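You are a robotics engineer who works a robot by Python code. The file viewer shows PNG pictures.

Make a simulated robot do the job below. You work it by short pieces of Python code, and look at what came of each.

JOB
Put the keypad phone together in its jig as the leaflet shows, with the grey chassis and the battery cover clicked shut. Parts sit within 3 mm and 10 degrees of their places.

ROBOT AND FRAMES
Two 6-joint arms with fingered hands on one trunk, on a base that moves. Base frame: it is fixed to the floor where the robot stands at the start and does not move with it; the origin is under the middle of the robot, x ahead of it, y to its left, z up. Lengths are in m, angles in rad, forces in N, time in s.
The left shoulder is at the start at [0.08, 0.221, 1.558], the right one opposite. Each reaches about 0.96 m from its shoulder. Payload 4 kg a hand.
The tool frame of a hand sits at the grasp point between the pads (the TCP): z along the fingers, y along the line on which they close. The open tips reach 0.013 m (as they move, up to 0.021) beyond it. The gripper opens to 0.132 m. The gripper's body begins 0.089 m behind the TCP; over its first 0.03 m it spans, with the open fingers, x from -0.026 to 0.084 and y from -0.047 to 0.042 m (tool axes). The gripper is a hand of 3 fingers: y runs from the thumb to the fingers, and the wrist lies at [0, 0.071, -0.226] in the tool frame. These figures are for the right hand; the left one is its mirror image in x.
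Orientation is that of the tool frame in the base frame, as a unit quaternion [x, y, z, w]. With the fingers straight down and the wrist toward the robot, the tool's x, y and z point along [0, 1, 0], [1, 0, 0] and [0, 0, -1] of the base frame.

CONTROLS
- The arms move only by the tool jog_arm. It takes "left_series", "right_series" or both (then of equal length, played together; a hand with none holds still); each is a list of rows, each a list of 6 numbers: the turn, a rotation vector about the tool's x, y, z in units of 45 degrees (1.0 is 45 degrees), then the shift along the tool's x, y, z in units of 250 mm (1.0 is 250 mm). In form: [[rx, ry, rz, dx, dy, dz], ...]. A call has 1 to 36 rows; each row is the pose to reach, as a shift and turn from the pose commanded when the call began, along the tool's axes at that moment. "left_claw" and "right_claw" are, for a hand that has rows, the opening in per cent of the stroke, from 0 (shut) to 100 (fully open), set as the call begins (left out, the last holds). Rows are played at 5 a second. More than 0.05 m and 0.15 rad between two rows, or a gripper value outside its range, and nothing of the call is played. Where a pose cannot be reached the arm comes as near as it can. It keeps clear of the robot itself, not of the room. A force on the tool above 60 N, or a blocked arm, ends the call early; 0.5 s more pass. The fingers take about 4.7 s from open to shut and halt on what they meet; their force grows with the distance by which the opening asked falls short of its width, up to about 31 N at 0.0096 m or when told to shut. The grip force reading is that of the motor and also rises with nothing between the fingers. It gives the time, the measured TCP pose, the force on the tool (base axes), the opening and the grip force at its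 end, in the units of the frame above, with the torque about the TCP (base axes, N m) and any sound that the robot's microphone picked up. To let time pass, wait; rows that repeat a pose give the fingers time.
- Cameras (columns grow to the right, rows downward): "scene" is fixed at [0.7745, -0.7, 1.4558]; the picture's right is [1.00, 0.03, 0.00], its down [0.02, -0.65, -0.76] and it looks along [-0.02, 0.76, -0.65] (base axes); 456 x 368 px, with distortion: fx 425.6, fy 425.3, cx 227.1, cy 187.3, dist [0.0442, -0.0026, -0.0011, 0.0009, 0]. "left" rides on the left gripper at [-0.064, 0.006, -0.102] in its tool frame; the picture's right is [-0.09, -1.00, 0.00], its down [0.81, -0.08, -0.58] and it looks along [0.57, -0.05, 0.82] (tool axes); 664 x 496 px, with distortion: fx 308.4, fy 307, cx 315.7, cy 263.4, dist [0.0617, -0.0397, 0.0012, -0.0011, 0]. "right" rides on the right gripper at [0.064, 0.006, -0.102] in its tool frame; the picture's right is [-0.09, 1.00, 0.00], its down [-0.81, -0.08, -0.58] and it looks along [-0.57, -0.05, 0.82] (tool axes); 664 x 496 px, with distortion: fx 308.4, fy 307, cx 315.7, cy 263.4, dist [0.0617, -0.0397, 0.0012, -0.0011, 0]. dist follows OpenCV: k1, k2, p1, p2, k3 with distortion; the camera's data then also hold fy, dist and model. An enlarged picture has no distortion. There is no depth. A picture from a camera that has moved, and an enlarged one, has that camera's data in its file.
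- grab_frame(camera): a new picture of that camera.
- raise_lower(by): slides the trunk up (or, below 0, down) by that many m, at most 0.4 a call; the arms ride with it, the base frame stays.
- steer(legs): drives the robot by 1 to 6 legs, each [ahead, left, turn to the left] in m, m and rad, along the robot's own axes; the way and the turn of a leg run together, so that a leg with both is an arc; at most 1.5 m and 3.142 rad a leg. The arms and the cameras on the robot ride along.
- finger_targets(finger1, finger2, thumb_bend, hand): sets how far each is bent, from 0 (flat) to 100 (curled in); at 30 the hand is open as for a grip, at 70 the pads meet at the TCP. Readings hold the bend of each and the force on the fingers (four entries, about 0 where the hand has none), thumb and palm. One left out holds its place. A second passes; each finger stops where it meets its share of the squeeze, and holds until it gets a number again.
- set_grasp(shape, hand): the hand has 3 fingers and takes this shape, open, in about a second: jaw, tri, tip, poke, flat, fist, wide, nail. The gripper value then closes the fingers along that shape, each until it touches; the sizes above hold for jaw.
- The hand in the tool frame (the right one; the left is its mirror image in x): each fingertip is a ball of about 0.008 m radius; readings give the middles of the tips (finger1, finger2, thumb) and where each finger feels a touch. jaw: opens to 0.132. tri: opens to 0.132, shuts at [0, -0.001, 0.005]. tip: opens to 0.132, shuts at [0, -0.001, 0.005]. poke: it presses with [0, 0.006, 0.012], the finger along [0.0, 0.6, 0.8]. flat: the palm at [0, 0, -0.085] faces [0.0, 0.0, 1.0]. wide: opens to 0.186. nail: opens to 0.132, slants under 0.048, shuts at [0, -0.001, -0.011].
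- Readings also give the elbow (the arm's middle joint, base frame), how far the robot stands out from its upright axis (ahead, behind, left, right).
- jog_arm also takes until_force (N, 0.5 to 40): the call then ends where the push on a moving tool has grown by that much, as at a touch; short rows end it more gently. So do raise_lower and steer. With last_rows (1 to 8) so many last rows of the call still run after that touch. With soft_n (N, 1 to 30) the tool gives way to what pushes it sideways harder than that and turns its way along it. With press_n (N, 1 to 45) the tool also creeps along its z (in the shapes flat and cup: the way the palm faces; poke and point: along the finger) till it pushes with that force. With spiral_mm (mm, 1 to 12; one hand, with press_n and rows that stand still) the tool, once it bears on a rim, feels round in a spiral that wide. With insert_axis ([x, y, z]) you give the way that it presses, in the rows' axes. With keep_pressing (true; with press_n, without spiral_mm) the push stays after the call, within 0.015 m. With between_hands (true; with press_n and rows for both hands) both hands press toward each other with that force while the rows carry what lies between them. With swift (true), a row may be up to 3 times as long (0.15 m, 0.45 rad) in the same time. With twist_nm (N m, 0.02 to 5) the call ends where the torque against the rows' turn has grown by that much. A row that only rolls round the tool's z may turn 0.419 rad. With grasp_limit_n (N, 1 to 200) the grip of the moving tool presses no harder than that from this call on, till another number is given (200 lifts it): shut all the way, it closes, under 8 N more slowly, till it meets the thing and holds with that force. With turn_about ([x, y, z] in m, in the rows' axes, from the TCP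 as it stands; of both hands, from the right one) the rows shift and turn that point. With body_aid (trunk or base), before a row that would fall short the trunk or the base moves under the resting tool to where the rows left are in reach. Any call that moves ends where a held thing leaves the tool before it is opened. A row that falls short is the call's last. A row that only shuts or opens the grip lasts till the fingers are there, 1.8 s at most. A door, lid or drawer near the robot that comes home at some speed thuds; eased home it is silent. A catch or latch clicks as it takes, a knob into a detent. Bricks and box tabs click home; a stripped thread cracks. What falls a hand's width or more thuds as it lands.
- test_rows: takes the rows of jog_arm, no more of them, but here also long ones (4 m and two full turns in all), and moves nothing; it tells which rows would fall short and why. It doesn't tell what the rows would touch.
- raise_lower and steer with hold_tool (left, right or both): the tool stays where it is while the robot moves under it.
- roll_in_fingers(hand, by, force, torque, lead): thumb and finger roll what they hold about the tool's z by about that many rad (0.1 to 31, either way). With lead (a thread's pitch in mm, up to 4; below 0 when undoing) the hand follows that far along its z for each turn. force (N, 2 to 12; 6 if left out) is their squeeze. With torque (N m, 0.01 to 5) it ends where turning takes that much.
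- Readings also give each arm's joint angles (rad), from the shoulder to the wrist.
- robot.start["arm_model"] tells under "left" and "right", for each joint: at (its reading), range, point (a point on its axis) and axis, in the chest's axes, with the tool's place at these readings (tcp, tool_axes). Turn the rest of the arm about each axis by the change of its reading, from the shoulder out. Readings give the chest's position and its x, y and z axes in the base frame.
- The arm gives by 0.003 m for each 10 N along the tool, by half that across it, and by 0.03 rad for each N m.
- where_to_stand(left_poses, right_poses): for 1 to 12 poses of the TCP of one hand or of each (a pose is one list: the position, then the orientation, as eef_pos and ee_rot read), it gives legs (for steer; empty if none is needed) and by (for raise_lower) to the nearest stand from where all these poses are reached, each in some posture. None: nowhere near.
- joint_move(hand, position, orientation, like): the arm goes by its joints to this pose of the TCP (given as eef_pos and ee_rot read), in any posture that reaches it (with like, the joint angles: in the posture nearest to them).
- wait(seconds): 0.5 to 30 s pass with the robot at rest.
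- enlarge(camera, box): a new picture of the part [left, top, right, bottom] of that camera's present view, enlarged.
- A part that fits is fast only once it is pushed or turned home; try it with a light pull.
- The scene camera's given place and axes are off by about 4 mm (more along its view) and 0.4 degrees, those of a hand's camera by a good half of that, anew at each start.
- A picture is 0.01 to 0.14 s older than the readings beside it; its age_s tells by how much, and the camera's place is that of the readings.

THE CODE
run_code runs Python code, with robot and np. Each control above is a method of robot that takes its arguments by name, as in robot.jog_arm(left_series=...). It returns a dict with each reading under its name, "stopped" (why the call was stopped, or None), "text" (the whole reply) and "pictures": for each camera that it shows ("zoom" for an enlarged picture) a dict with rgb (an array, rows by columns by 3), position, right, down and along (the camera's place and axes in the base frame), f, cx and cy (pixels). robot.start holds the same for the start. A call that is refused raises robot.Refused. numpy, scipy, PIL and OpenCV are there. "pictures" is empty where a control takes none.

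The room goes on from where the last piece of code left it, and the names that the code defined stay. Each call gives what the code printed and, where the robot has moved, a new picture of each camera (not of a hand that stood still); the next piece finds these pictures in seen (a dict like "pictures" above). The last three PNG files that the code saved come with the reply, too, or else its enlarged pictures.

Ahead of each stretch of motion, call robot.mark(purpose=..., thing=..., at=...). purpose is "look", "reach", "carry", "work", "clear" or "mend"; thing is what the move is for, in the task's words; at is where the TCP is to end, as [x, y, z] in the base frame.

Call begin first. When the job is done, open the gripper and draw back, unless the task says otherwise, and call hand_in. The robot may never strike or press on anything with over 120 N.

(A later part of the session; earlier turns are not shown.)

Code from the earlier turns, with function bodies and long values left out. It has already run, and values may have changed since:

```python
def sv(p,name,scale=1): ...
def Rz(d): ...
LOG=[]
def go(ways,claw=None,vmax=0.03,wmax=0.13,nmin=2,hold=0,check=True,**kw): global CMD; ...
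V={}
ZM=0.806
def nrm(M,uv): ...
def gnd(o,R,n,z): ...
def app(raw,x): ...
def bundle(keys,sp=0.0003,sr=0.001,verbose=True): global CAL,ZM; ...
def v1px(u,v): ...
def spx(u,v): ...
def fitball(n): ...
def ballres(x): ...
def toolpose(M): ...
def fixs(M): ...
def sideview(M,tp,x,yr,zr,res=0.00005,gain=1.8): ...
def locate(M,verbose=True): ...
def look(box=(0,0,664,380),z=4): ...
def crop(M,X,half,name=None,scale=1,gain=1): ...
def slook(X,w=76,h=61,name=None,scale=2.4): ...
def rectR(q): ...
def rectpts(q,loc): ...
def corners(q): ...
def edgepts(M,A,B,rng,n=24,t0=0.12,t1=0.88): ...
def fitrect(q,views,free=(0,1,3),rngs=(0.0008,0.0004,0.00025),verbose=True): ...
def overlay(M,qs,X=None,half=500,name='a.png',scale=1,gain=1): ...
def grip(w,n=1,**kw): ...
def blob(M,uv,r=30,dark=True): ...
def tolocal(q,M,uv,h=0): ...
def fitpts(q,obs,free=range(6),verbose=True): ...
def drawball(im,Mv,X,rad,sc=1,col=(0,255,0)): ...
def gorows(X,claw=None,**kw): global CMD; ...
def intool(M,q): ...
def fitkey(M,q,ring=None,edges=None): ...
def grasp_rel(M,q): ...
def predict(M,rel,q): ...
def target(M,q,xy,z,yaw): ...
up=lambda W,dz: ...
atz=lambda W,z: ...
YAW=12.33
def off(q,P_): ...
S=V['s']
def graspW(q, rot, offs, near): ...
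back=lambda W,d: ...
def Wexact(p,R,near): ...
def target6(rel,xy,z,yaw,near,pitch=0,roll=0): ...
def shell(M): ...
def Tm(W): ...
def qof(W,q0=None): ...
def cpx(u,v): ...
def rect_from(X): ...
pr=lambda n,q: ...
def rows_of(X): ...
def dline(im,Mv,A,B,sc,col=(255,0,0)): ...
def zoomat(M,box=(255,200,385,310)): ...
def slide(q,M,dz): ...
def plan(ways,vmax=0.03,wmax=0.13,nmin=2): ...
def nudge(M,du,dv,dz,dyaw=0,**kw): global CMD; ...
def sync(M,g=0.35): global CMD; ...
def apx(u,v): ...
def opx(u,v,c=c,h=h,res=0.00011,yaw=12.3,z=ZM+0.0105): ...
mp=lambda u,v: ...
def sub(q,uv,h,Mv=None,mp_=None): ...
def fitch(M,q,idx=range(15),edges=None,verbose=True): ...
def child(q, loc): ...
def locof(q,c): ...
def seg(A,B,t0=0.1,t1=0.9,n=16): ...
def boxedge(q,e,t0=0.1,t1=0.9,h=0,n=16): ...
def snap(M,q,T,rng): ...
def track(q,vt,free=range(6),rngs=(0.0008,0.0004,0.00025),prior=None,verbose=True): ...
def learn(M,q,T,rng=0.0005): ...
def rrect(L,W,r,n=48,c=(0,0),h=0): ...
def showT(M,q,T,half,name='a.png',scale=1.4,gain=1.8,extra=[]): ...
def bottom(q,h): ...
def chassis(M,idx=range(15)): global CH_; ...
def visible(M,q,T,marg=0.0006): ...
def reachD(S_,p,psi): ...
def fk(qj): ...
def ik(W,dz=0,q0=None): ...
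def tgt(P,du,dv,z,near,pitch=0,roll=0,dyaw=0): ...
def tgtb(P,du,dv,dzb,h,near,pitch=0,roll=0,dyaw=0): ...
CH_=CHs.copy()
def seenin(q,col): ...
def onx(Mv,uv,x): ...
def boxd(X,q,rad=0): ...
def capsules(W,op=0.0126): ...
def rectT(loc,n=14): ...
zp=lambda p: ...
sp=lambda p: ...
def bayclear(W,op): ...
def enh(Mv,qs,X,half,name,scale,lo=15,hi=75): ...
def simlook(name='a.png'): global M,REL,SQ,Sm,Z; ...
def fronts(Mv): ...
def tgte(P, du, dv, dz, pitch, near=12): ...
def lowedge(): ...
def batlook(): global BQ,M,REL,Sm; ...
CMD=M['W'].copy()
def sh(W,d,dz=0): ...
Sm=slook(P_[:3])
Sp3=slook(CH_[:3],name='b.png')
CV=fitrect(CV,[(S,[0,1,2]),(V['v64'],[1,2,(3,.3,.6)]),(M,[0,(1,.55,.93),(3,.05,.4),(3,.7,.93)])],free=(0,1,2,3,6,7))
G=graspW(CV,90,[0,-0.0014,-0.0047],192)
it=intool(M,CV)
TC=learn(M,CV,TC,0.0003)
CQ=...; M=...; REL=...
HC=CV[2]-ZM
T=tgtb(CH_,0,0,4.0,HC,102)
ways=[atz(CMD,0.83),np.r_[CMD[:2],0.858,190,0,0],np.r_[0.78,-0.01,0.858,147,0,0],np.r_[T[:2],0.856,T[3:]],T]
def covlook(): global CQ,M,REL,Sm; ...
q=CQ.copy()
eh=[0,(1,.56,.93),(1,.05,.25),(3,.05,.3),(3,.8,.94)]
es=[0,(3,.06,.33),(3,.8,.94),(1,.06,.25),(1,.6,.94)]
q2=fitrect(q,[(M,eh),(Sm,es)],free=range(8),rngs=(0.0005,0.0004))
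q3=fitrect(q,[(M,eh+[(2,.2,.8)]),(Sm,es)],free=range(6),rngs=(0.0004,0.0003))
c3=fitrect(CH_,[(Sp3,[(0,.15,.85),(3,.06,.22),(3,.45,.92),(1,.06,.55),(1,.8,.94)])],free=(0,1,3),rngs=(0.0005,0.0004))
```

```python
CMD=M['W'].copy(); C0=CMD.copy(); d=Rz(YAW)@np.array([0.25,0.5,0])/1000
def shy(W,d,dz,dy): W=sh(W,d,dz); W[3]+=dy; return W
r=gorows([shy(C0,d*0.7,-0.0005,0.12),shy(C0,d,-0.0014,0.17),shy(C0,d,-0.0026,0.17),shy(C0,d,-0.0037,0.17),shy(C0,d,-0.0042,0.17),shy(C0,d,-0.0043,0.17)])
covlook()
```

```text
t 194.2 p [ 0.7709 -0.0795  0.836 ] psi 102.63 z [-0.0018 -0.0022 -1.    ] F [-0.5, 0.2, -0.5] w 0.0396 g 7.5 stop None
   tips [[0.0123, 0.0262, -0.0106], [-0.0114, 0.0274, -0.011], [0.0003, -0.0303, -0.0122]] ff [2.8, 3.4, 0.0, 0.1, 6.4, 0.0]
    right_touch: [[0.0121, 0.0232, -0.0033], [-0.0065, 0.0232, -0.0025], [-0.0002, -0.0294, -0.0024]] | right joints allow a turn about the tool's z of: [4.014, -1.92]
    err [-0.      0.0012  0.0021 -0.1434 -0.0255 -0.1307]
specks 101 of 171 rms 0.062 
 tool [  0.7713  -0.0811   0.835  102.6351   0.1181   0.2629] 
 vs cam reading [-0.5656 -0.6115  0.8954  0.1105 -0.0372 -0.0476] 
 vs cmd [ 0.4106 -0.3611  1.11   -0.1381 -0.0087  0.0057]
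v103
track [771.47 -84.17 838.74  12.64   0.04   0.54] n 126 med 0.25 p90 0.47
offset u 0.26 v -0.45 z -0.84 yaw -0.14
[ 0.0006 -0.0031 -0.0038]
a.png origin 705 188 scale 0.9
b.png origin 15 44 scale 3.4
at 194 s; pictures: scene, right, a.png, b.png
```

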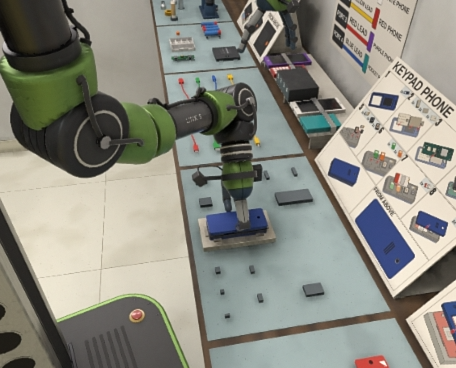

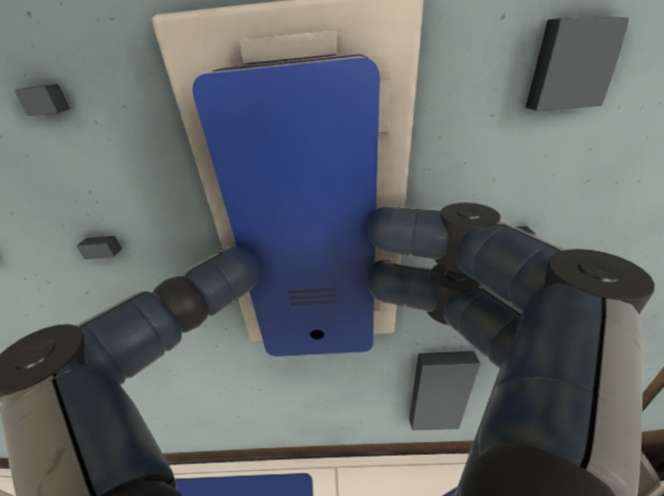

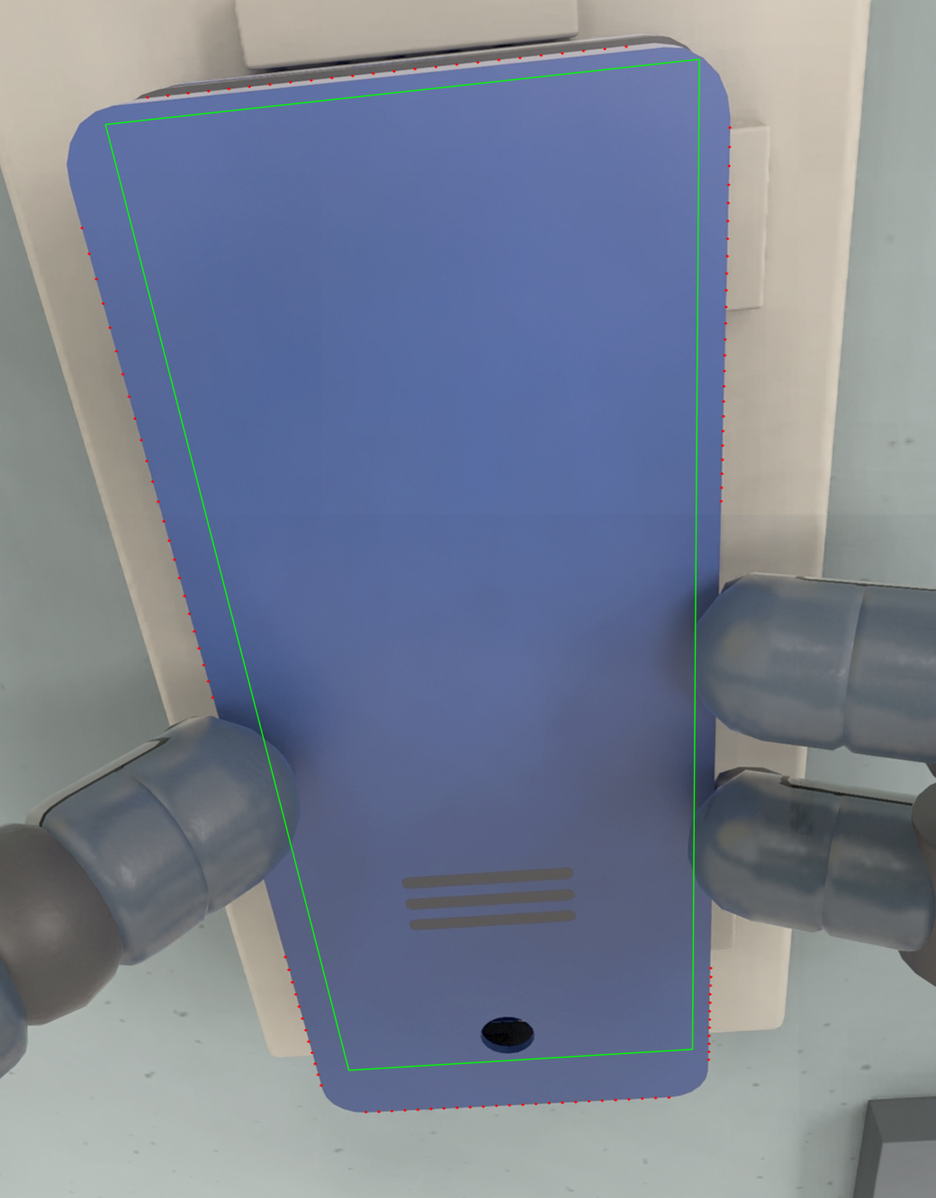

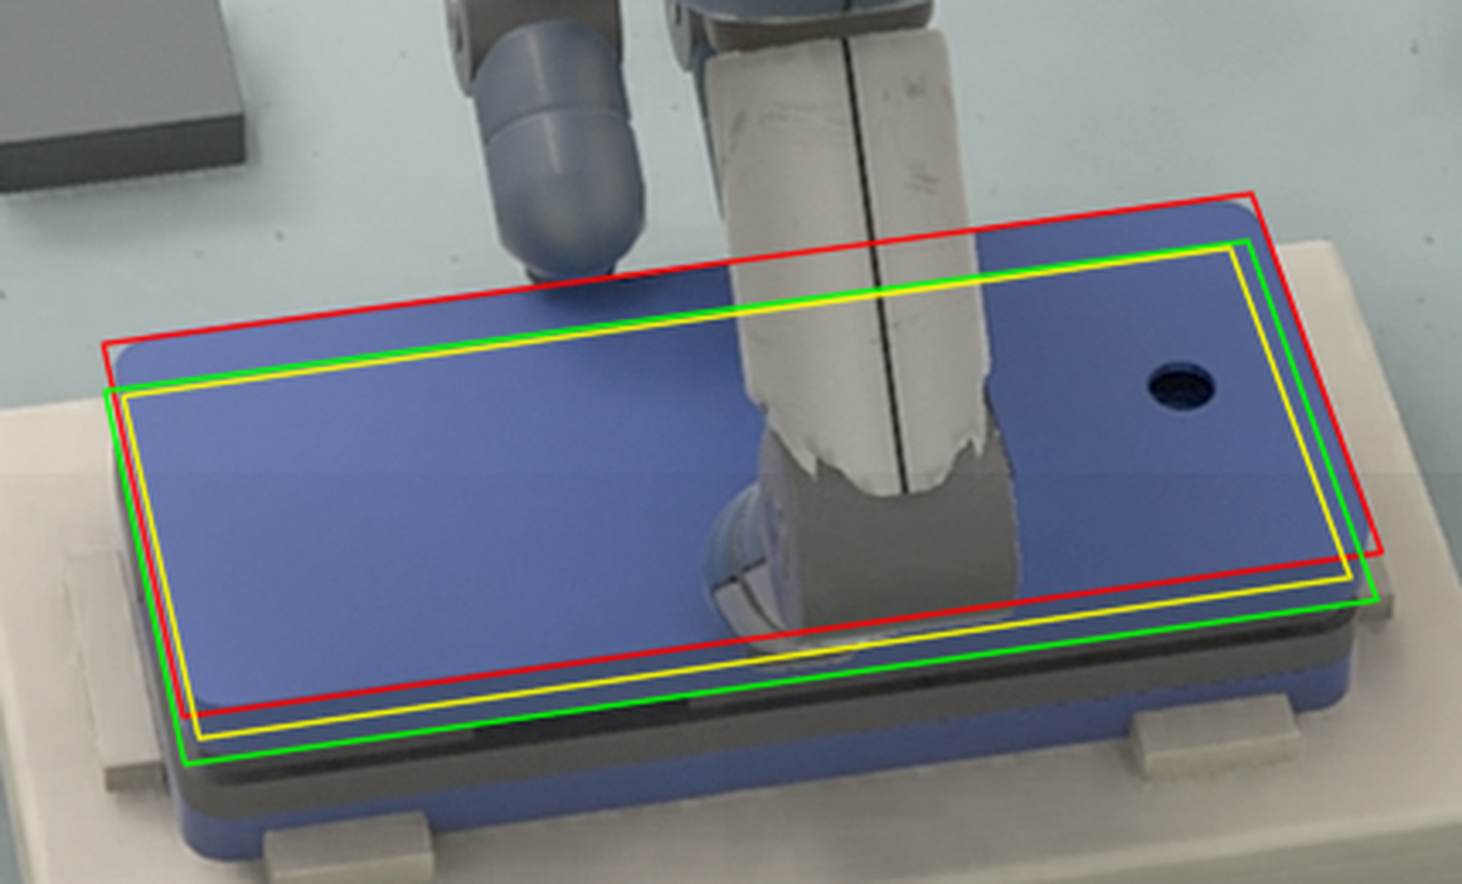

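```python
CMD=M['W'].copy(); C0=CMD.copy(); d=Rz(YAW)@np.array([-0.15,0.3,0])/1000
r=gorows([sh(C0,d*0.7,-0.0012),sh(C0,d,-0.0025),sh(C0,d,-0.0034),sh(C0,d,-0.0037)],until_force=4)
covlook()
print([ (l['clock'],l['right_force'],[x for x in l['text'].split('\n') if 'ound' in x or 'snap' in x or 'click' in x]) for l in LOG if 78<l['clock']<85])
```

```text
t 195.2 p [ 0.7704 -0.0811  0.8327] psi 102.63 z [-0.0018 -0.0022 -1.    ] F [-0.2, 0.3, 0.6] w 0.0395 g 7.3 stop None
   tips [[0.0123, 0.0262, -0.0106], [-0.0114, 0.0274, -0.011], [0.0003, -0.0303, -0.0122]] ff [3.2, 3.7, 0.0, 0.1, 7.2, 0.1]
    right_touch: [[0.0123, 0.0232, -0.0024], [-0.0085, 0.0232, -0.003], [-0.0002, -0.0291, -0.0018]] | right joints allow a turn about the tool's z of: [4.014, -2.094]
    err [-0.0007 -0.0003  0.0014 -0.0053 -0.0168 -0.1364]
specks 97 of 167 rms 0.060 
 tool [  0.7708  -0.081    0.8313 102.5989   0.1565   0.2569] 
 vs cam reading [ 0.7404 -0.4454  1.1411 -0.021  -0.0477 -0.0937] 
 vs cmd [-0.3469 -0.1905  0.0067 -0.0362  0.0385 -0.006 ]
v104
track [770.71 -84.05 835.12  12.6   -0.1    0.43] n 125 med 0.24 p90 0.67
offset u -0.44 v -0.18 z -4.46 yaw -0.18
[ 0.0007 -0.003  -0.0038]
a.png origin 706 186 scale 0.9
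b.png origin 13 52 scale 3.4
[(79.2, [0.0, -0.1, 2.8], []), (80.5, [-2.1, -0.8, 15.8], ['heard: snap']), (81.4, [-0.3, -1.0, 7.4], []), (82.5, [1.2, 0.6, -1.3], []), (83.4, [-0.5, 2.3, -1.9], []), (84.3, [0.0, 1.1, 1.0], [])]
at 195 s; pictures: scene, right, a.png, b.png
```

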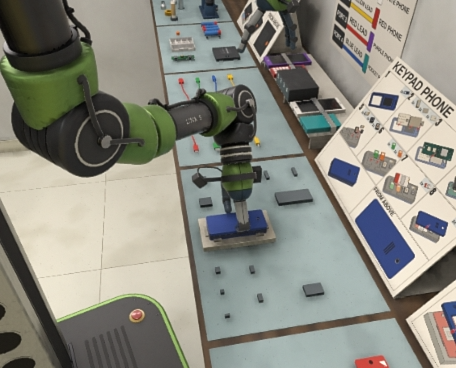

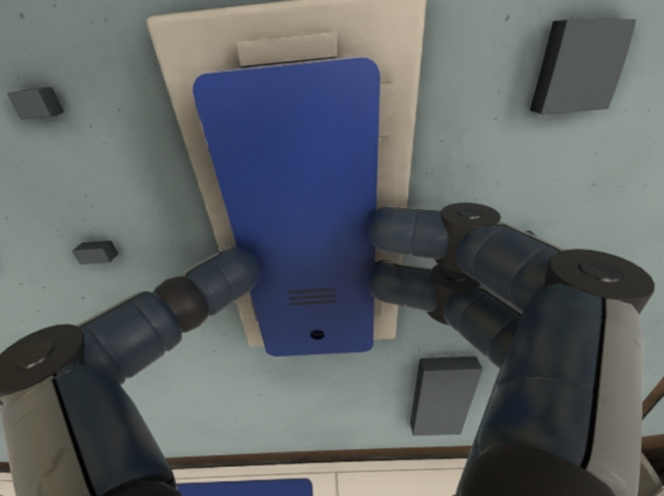

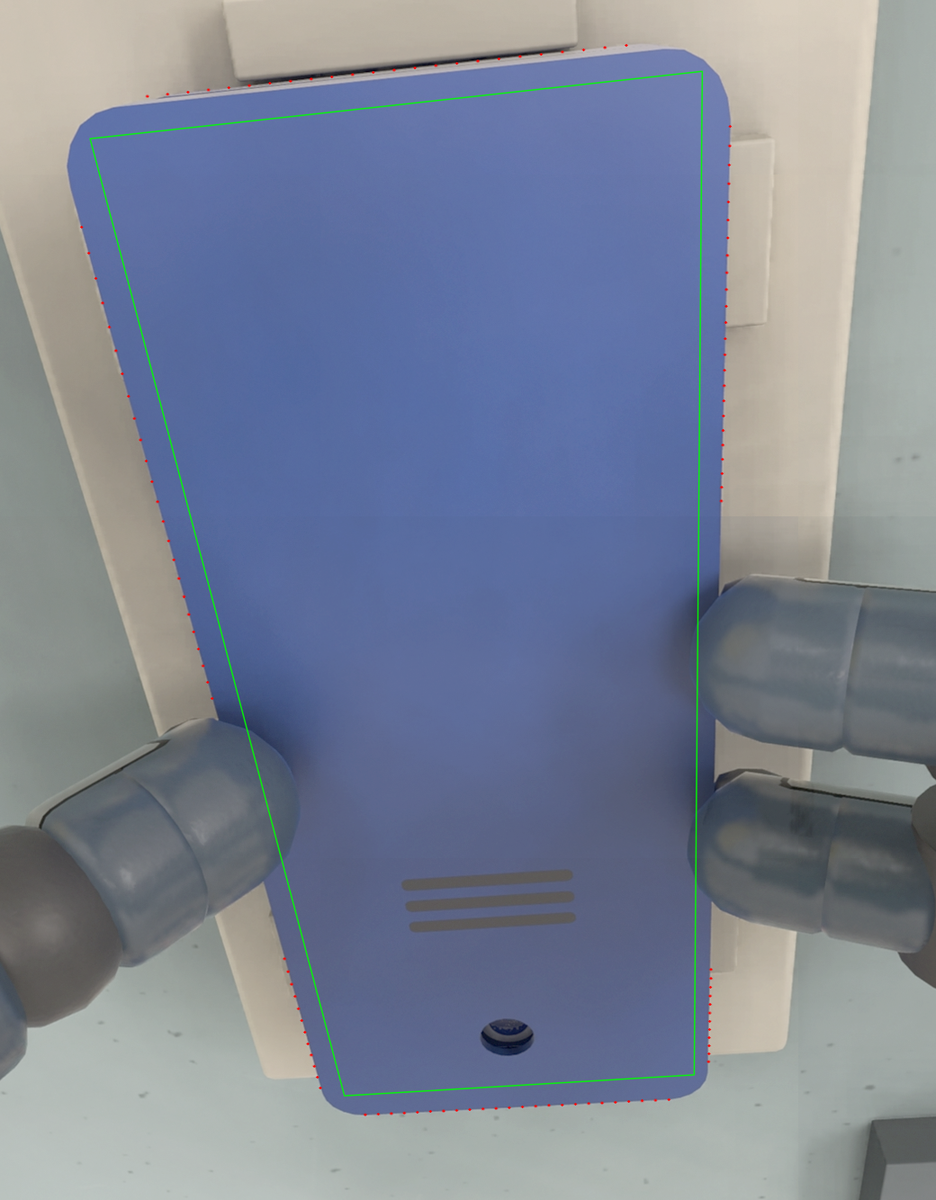

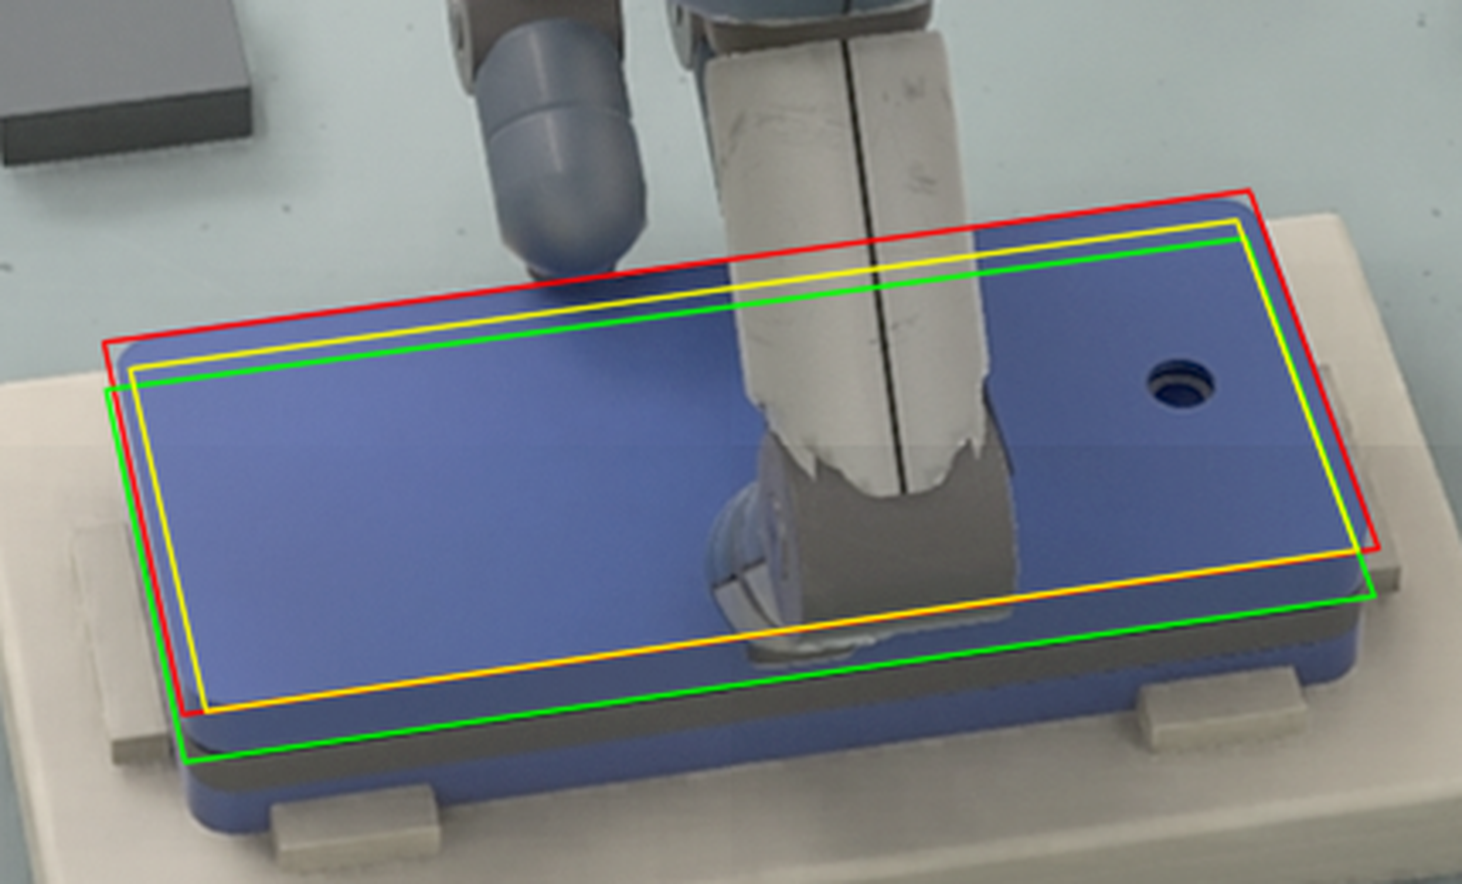

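```python
CMD=M['W'].copy()
robot.mark(purpose='work',thing='battery cover',at=[float(a) for a in CMD[:3]-[0,0,0.0015]])
r=gorows([CMD]*4,press_n=16)
covlook(); crop(Sm,CH_[:3],(215,130),'c.png',3.4,1.6)
```

```text
t 196.2 p [ 0.7697 -0.0805  0.8292] psi 102.63 z [ 0.0007 -0.006  -1.    ] F [-0.8, -0.4, 16.2] w 0.0409 g 7.7 stop None
   tips [[0.0123, 0.0262, -0.0106], [-0.0114, 0.0274, -0.011], [-0.0001, -0.0298, -0.0131]] ff [5.2, 5.8, 0.1, 0.1, 13.3, 0.1]
    right_mean force: [0.14, -0.35, 9.66] | right_touch: [[0.0155, 0.0232, -0.0036], [-0.0101, 0.0226, -0.004], [-0.0005, -0.0287, -0.0031]] | right joints allow a turn about the tool's z of: [4.014, -2.094] | heard: snap
    err [-0.0011  0.0005 -0.0021  0.0309  0.1851 -0.2191]
specks 88 of 161 rms 0.068 
 tool [  0.7709  -0.0808   0.8292 102.6036   0.3079   0.1516] 
 vs cam reading [ 0.1245  0.6658  0.8439  0.1416 -0.0681 -0.0701] 
 vs cmd [ 1.1703 -0.3218  0.0387 -0.0262 -0.0337  0.1138]
v105
track [770.65 -83.91 833.9   12.64  -0.23   0.25] n 125 med 0.23 p90 0.90
offset u -0.45 v -0.05 z -5.68 yaw -0.14
[ 0.0009 -0.003  -0.0046]
a.png origin 705 190 scale 0.9
b.png origin 12 54 scale 3.4
c.png origin 14 56 scale 3.4
at 196 s; pictures: scene, a.png, b.png, c.png
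```

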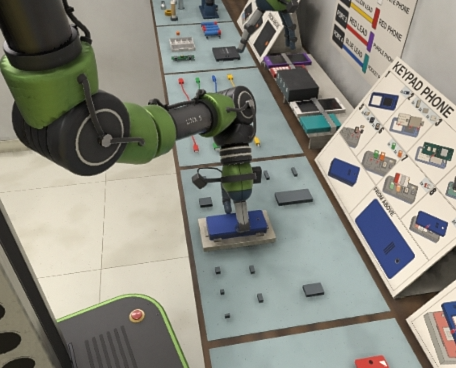

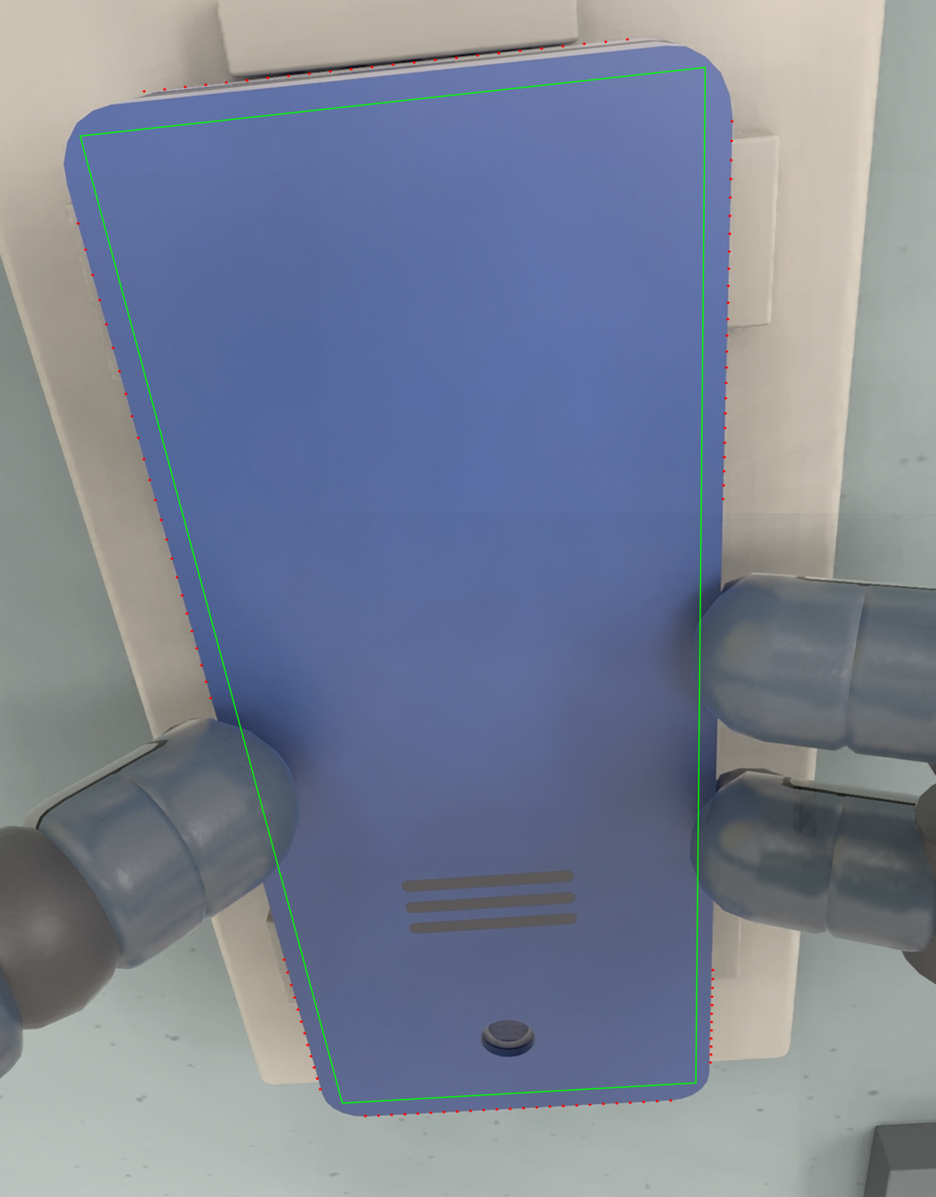

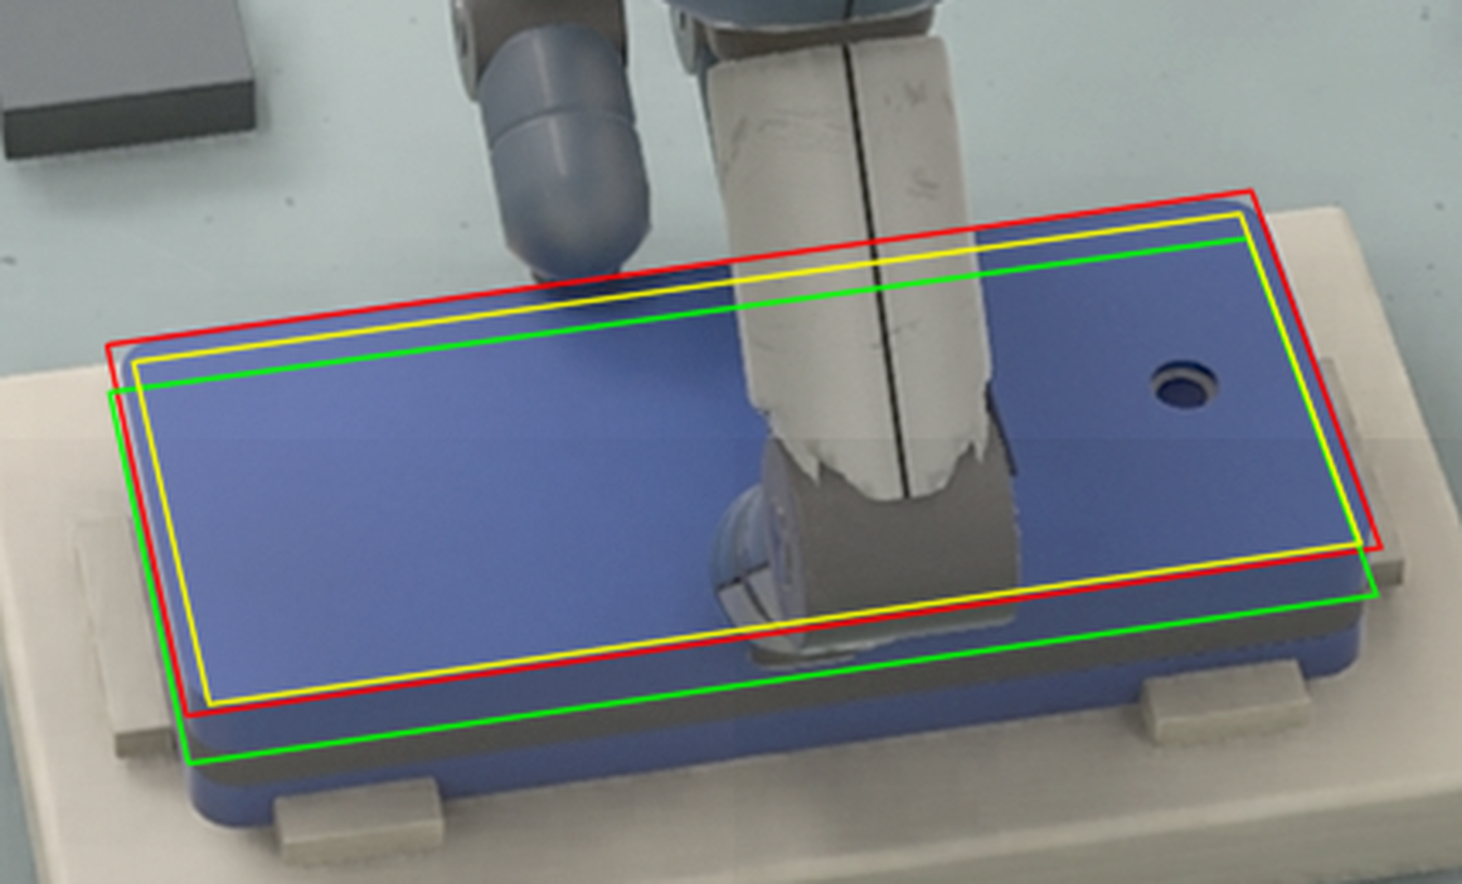

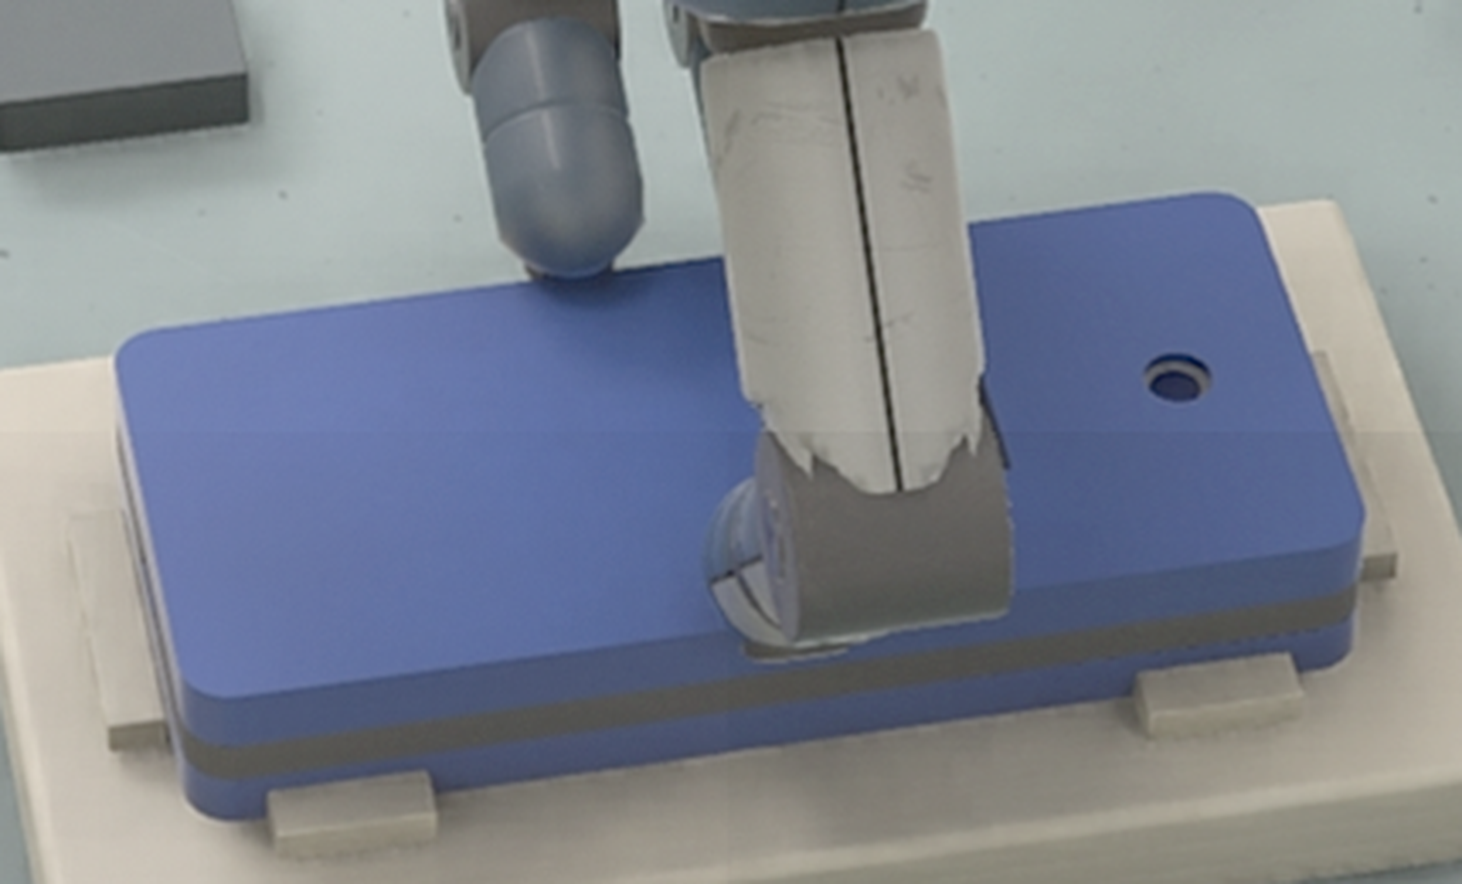

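```python
Sm0=Sm; CQ0=CQ.copy()
CMD=M['W'].copy(); CMD[2]-=0.0054; C0=CMD.copy()
robot.mark(purpose='work',thing='battery cover',at=[float(a) for a in C0[:3]+[0,0,0.008]])
r=gorows([up(C0,z) for z in (0.003,0.006,0.0075,0.008,0.008)])
covlook()
im=np.concatenate([crop(s,rectpts(CH_,[0,-0.026,-0.010])[0],(205,45),gain=1.6) for s in (Sm0,Sm)]); sv(im,'c.png',3.6)
```

```text
t 197.3 p [ 0.7703 -0.0816  0.8318] psi 102.63 z [-0.0018 -0.0022 -1.    ] F [0.1, 0.0, -0.2] w 0.0398 g 7.3 stop None
   tips [[0.0123, 0.0262, -0.0106], [-0.0114, 0.0274, -0.011], [0.0002, -0.0289, -0.011]] ff [3.8, 3.6, 0.1, 0.0, 7.0, 0.0]
    right_touch: [[0.0151, 0.0228, -0.0026], [-0.0074, 0.0225, -0.0037], [0.0002, -0.0288, -0.0023]] | right joints allow a turn about the tool's z of: [4.014, -2.094]
    err [-0.0006 -0.0008 -0.      0.0262 -0.2066 -0.0251]
specks 93 of 160 rms 0.059 
 tool [  0.7706  -0.0813   0.8316 102.6302   0.1172   0.2397] 
 vs cam reading [-1.7148 -0.9031  0.7955  0.0128 -0.0731  0.0059] 
 vs cmd [-0.2524 -0.4783 -0.2828  0.0267 -0.1907  0.0881]
v106
track [770.37 -84.   835.53  12.65  -0.12   0.33] n 126 med 0.25 p90 0.78
offset u -0.76 v -0.07 z -4.06 yaw -0.13
[ 0.0009 -0.0026 -0.004 ]
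a.png origin 710 186 scale 0.9
b.png origin 12 51 scale 3.4
at 197 s; pictures: scene, a.png, b.png, c.png
```

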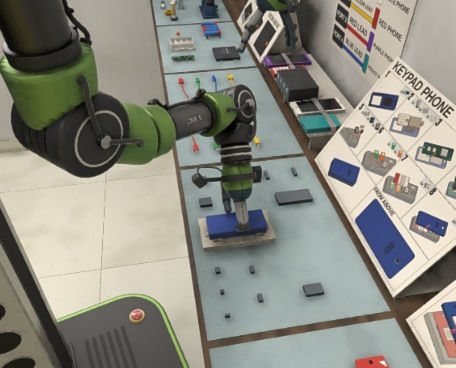

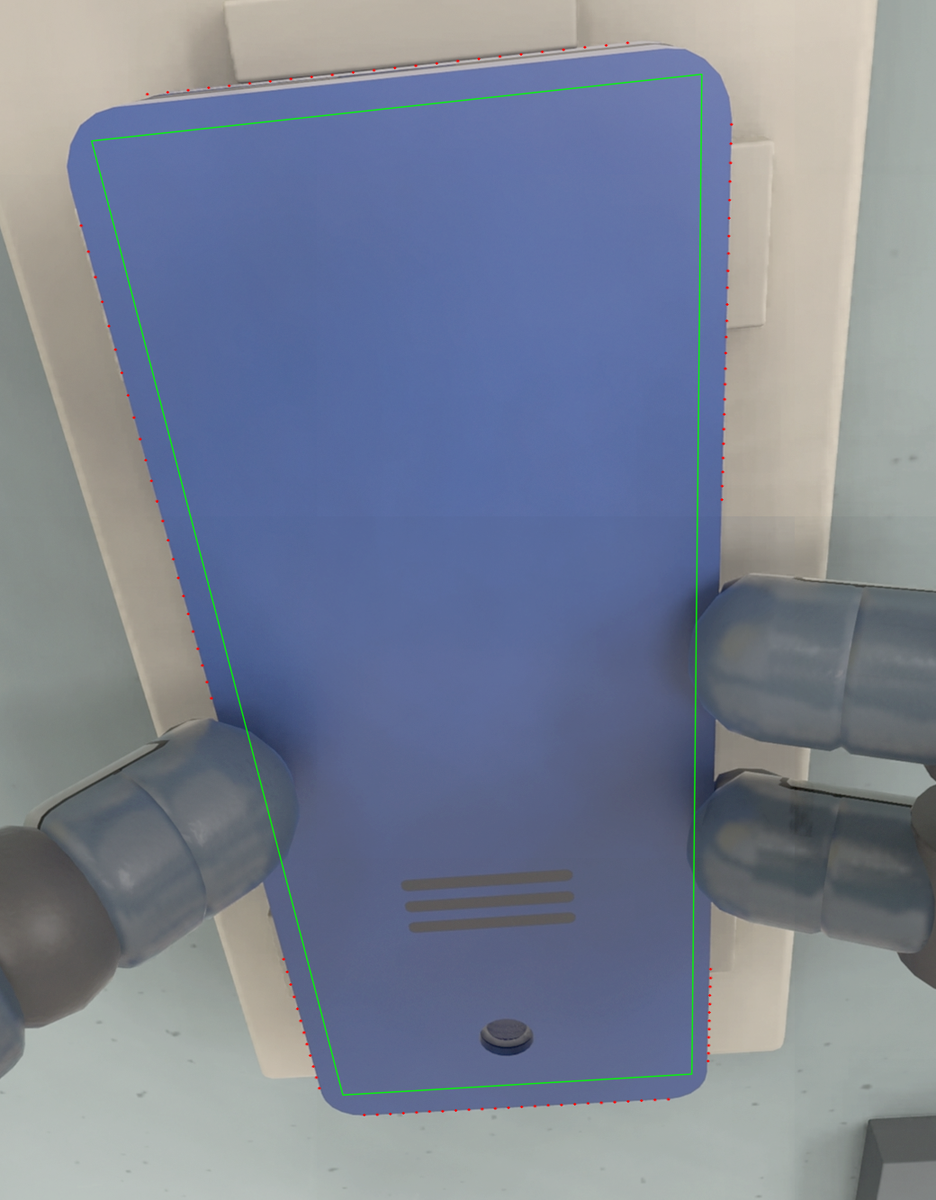

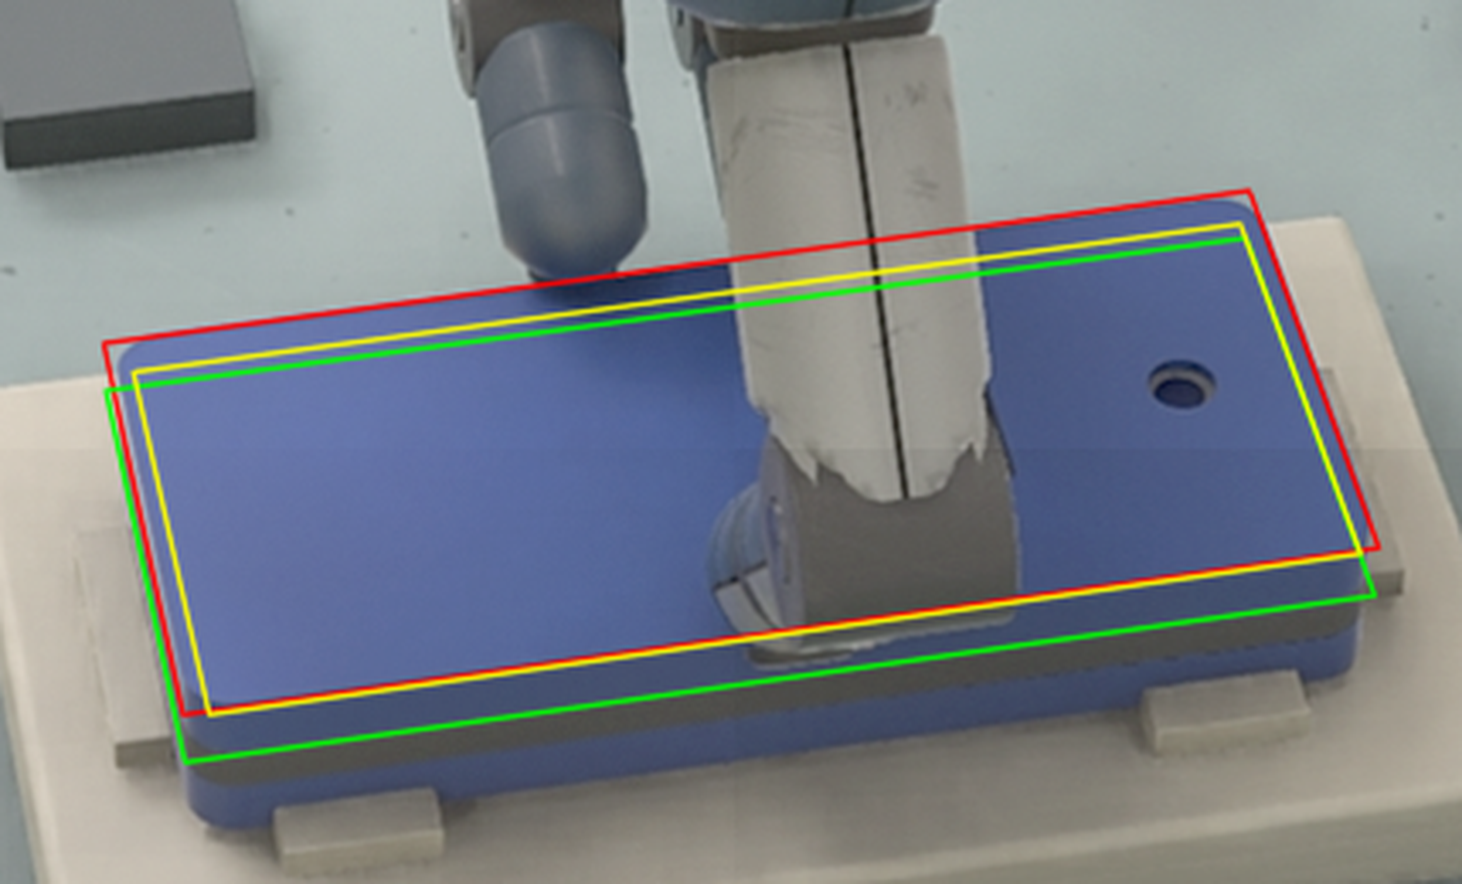

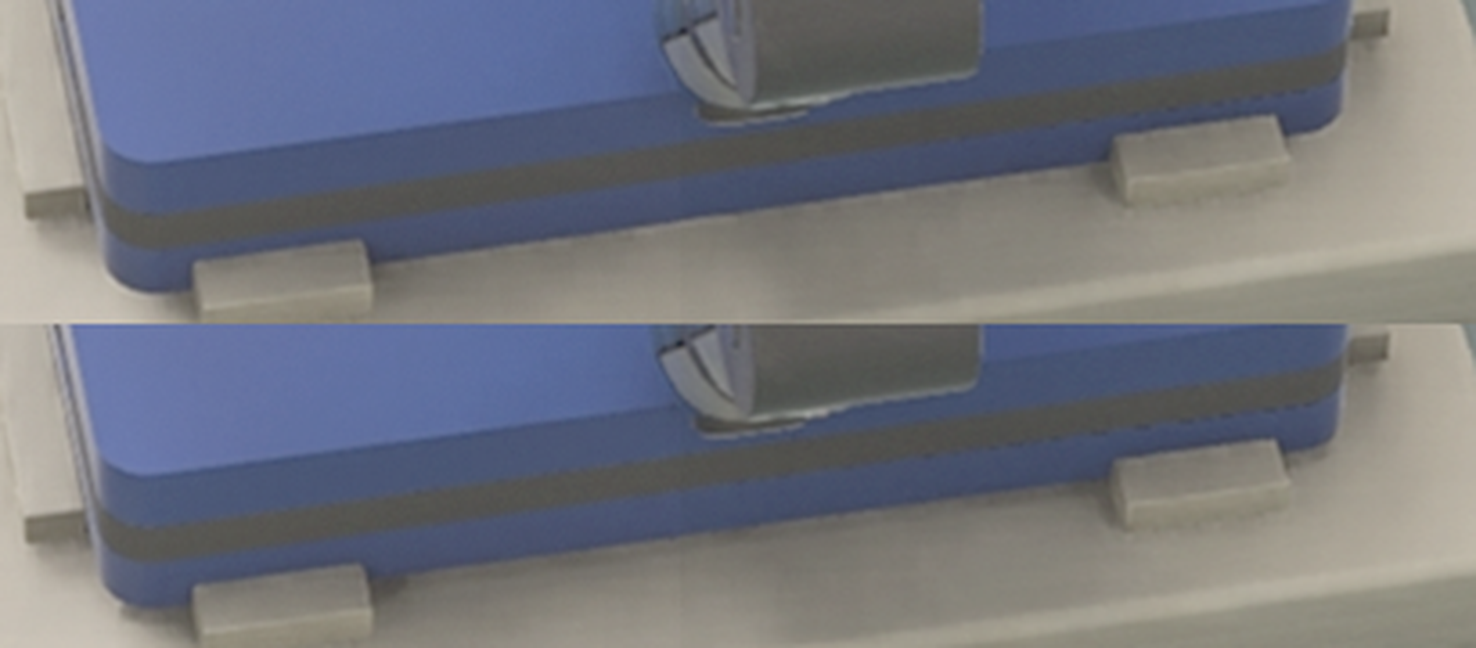

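```python
robot.mark(purpose='work',thing='keypad phone',at=[float(a) for a in M['W'][:3]-[0,0,0.0018]])
r=nudge(M,0.15,0.05,-2.0)
covlook()
if CQ[2]<CQ0[2]+0.0005:
    robot.mark(purpose='clear',thing='battery cover',at=[float(a) for a in CMD[:3]])
    r=grip(0.054)
    M=look(); Sm=slook(CH_[:3]); crop(Sm,CH_[:3],(215,130),'c.png',3.4,1.6)
sync(M,0.5)
for E in ([0.76,-0.085,0.93,102.6,-18,0],[0.74,-0.11,0.93,102.6,-25,0],[0.76,-0.085,0.94,135,-12,0],[0.74,-0.06,0.95,140,-12,0]):
    ways=[atz(CMD,0.865),np.array(E)]; print(E,min(ik(x)[1].min() for x in plan(ways)).round(3))
```

```text
t 198.2 p [ 0.77   -0.0817  0.8309] psi 102.52 z [-0.0018 -0.0022 -1.    ] F [1.2, -1.0, 2.1] w 0.0398 g 7.8 stop None
   tips [[0.0123, 0.0262, -0.0106], [-0.0114, 0.0274, -0.011], [0.0002, -0.0289, -0.011]] ff [3.9, 3.7, 0.0, 0.0, 8.7, 0.1]
    right_touch: [[0.0155, 0.0228, -0.0034], [-0.0082, 0.0231, -0.0031], [0.0001, -0.0294, -0.003]] | right joints allow a turn about the tool's z of: [4.014, -2.094]
    err [-0.0008 -0.0005  0.0013 -0.1144 -0.0158 -0.1133]
specks 94 of 162 rms 0.068 
 tool [  0.7704  -0.0809   0.8301 102.5737   0.2101   0.2292] 
 vs cam reading [-0.8671  0.2611  2.4324  0.0334  0.0399 -0.0815] 
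 vs cmd [-0.3198  0.3029  0.5493 -0.0565  0.0929 -0.0105]
v107
track [770.52 -83.63 833.98  12.55  -0.11   0.15] n 126 med 0.21 p90 0.49
offset u -0.53 v 0.24 z -5.60 yaw -0.23
[ 0.0005 -0.0027 -0.0039]
a.png origin 709 188 scale 0.9
b.png origin 12 53 scale 3.4
t 199.7 p [ 0.7701 -0.08    0.8308] psi 102.63 z [-0.0018 -0.0022 -1.    ] F [-0.4, -0.8, 0.2] w 0.0548 g 0.0 stop None
   tips [[0.0113, 0.0349, -0.0072], [-0.0121, 0.035, -0.0063], [-0.001, -0.037, -0.0073]] ff [0.0, 0.0, 0.0, 0.1, 0.4, 0.0]
    right_mean force: [0.42, -0.4, 0.85] | right_touch: [-, -, [0.0002, -0.0289, -0.0033]] | right joints allow a turn about the tool's z of: [4.014, -2.094]
specks 89 of 165 rms 0.072 
 tool [  0.7708  -0.0807   0.8294 102.6285   0.1423   0.2831] 
 vs cam reading [-1.4897 -0.8866 -0.4615  0.0016 -0.0482  0.0558] 
 vs cmd [-0.0007  0.5482 -0.1499 -0.0018  0.0251  0.0435]
v108
c.png origin 14 56 scale 3.4
[0.76, -0.085, 0.93, 102.6, -18, 0] 0.153
[0.74, -0.11, 0.93, 102.6, -25, 0] 0.177
[0.76, -0.085, 0.94, 135, -12, 0] 0.182
[0.74, -0.06, 0.95, 140, -12, 0] 0.178
at 200 s; pictures: scene, right, a.png, b.png, c.png
```

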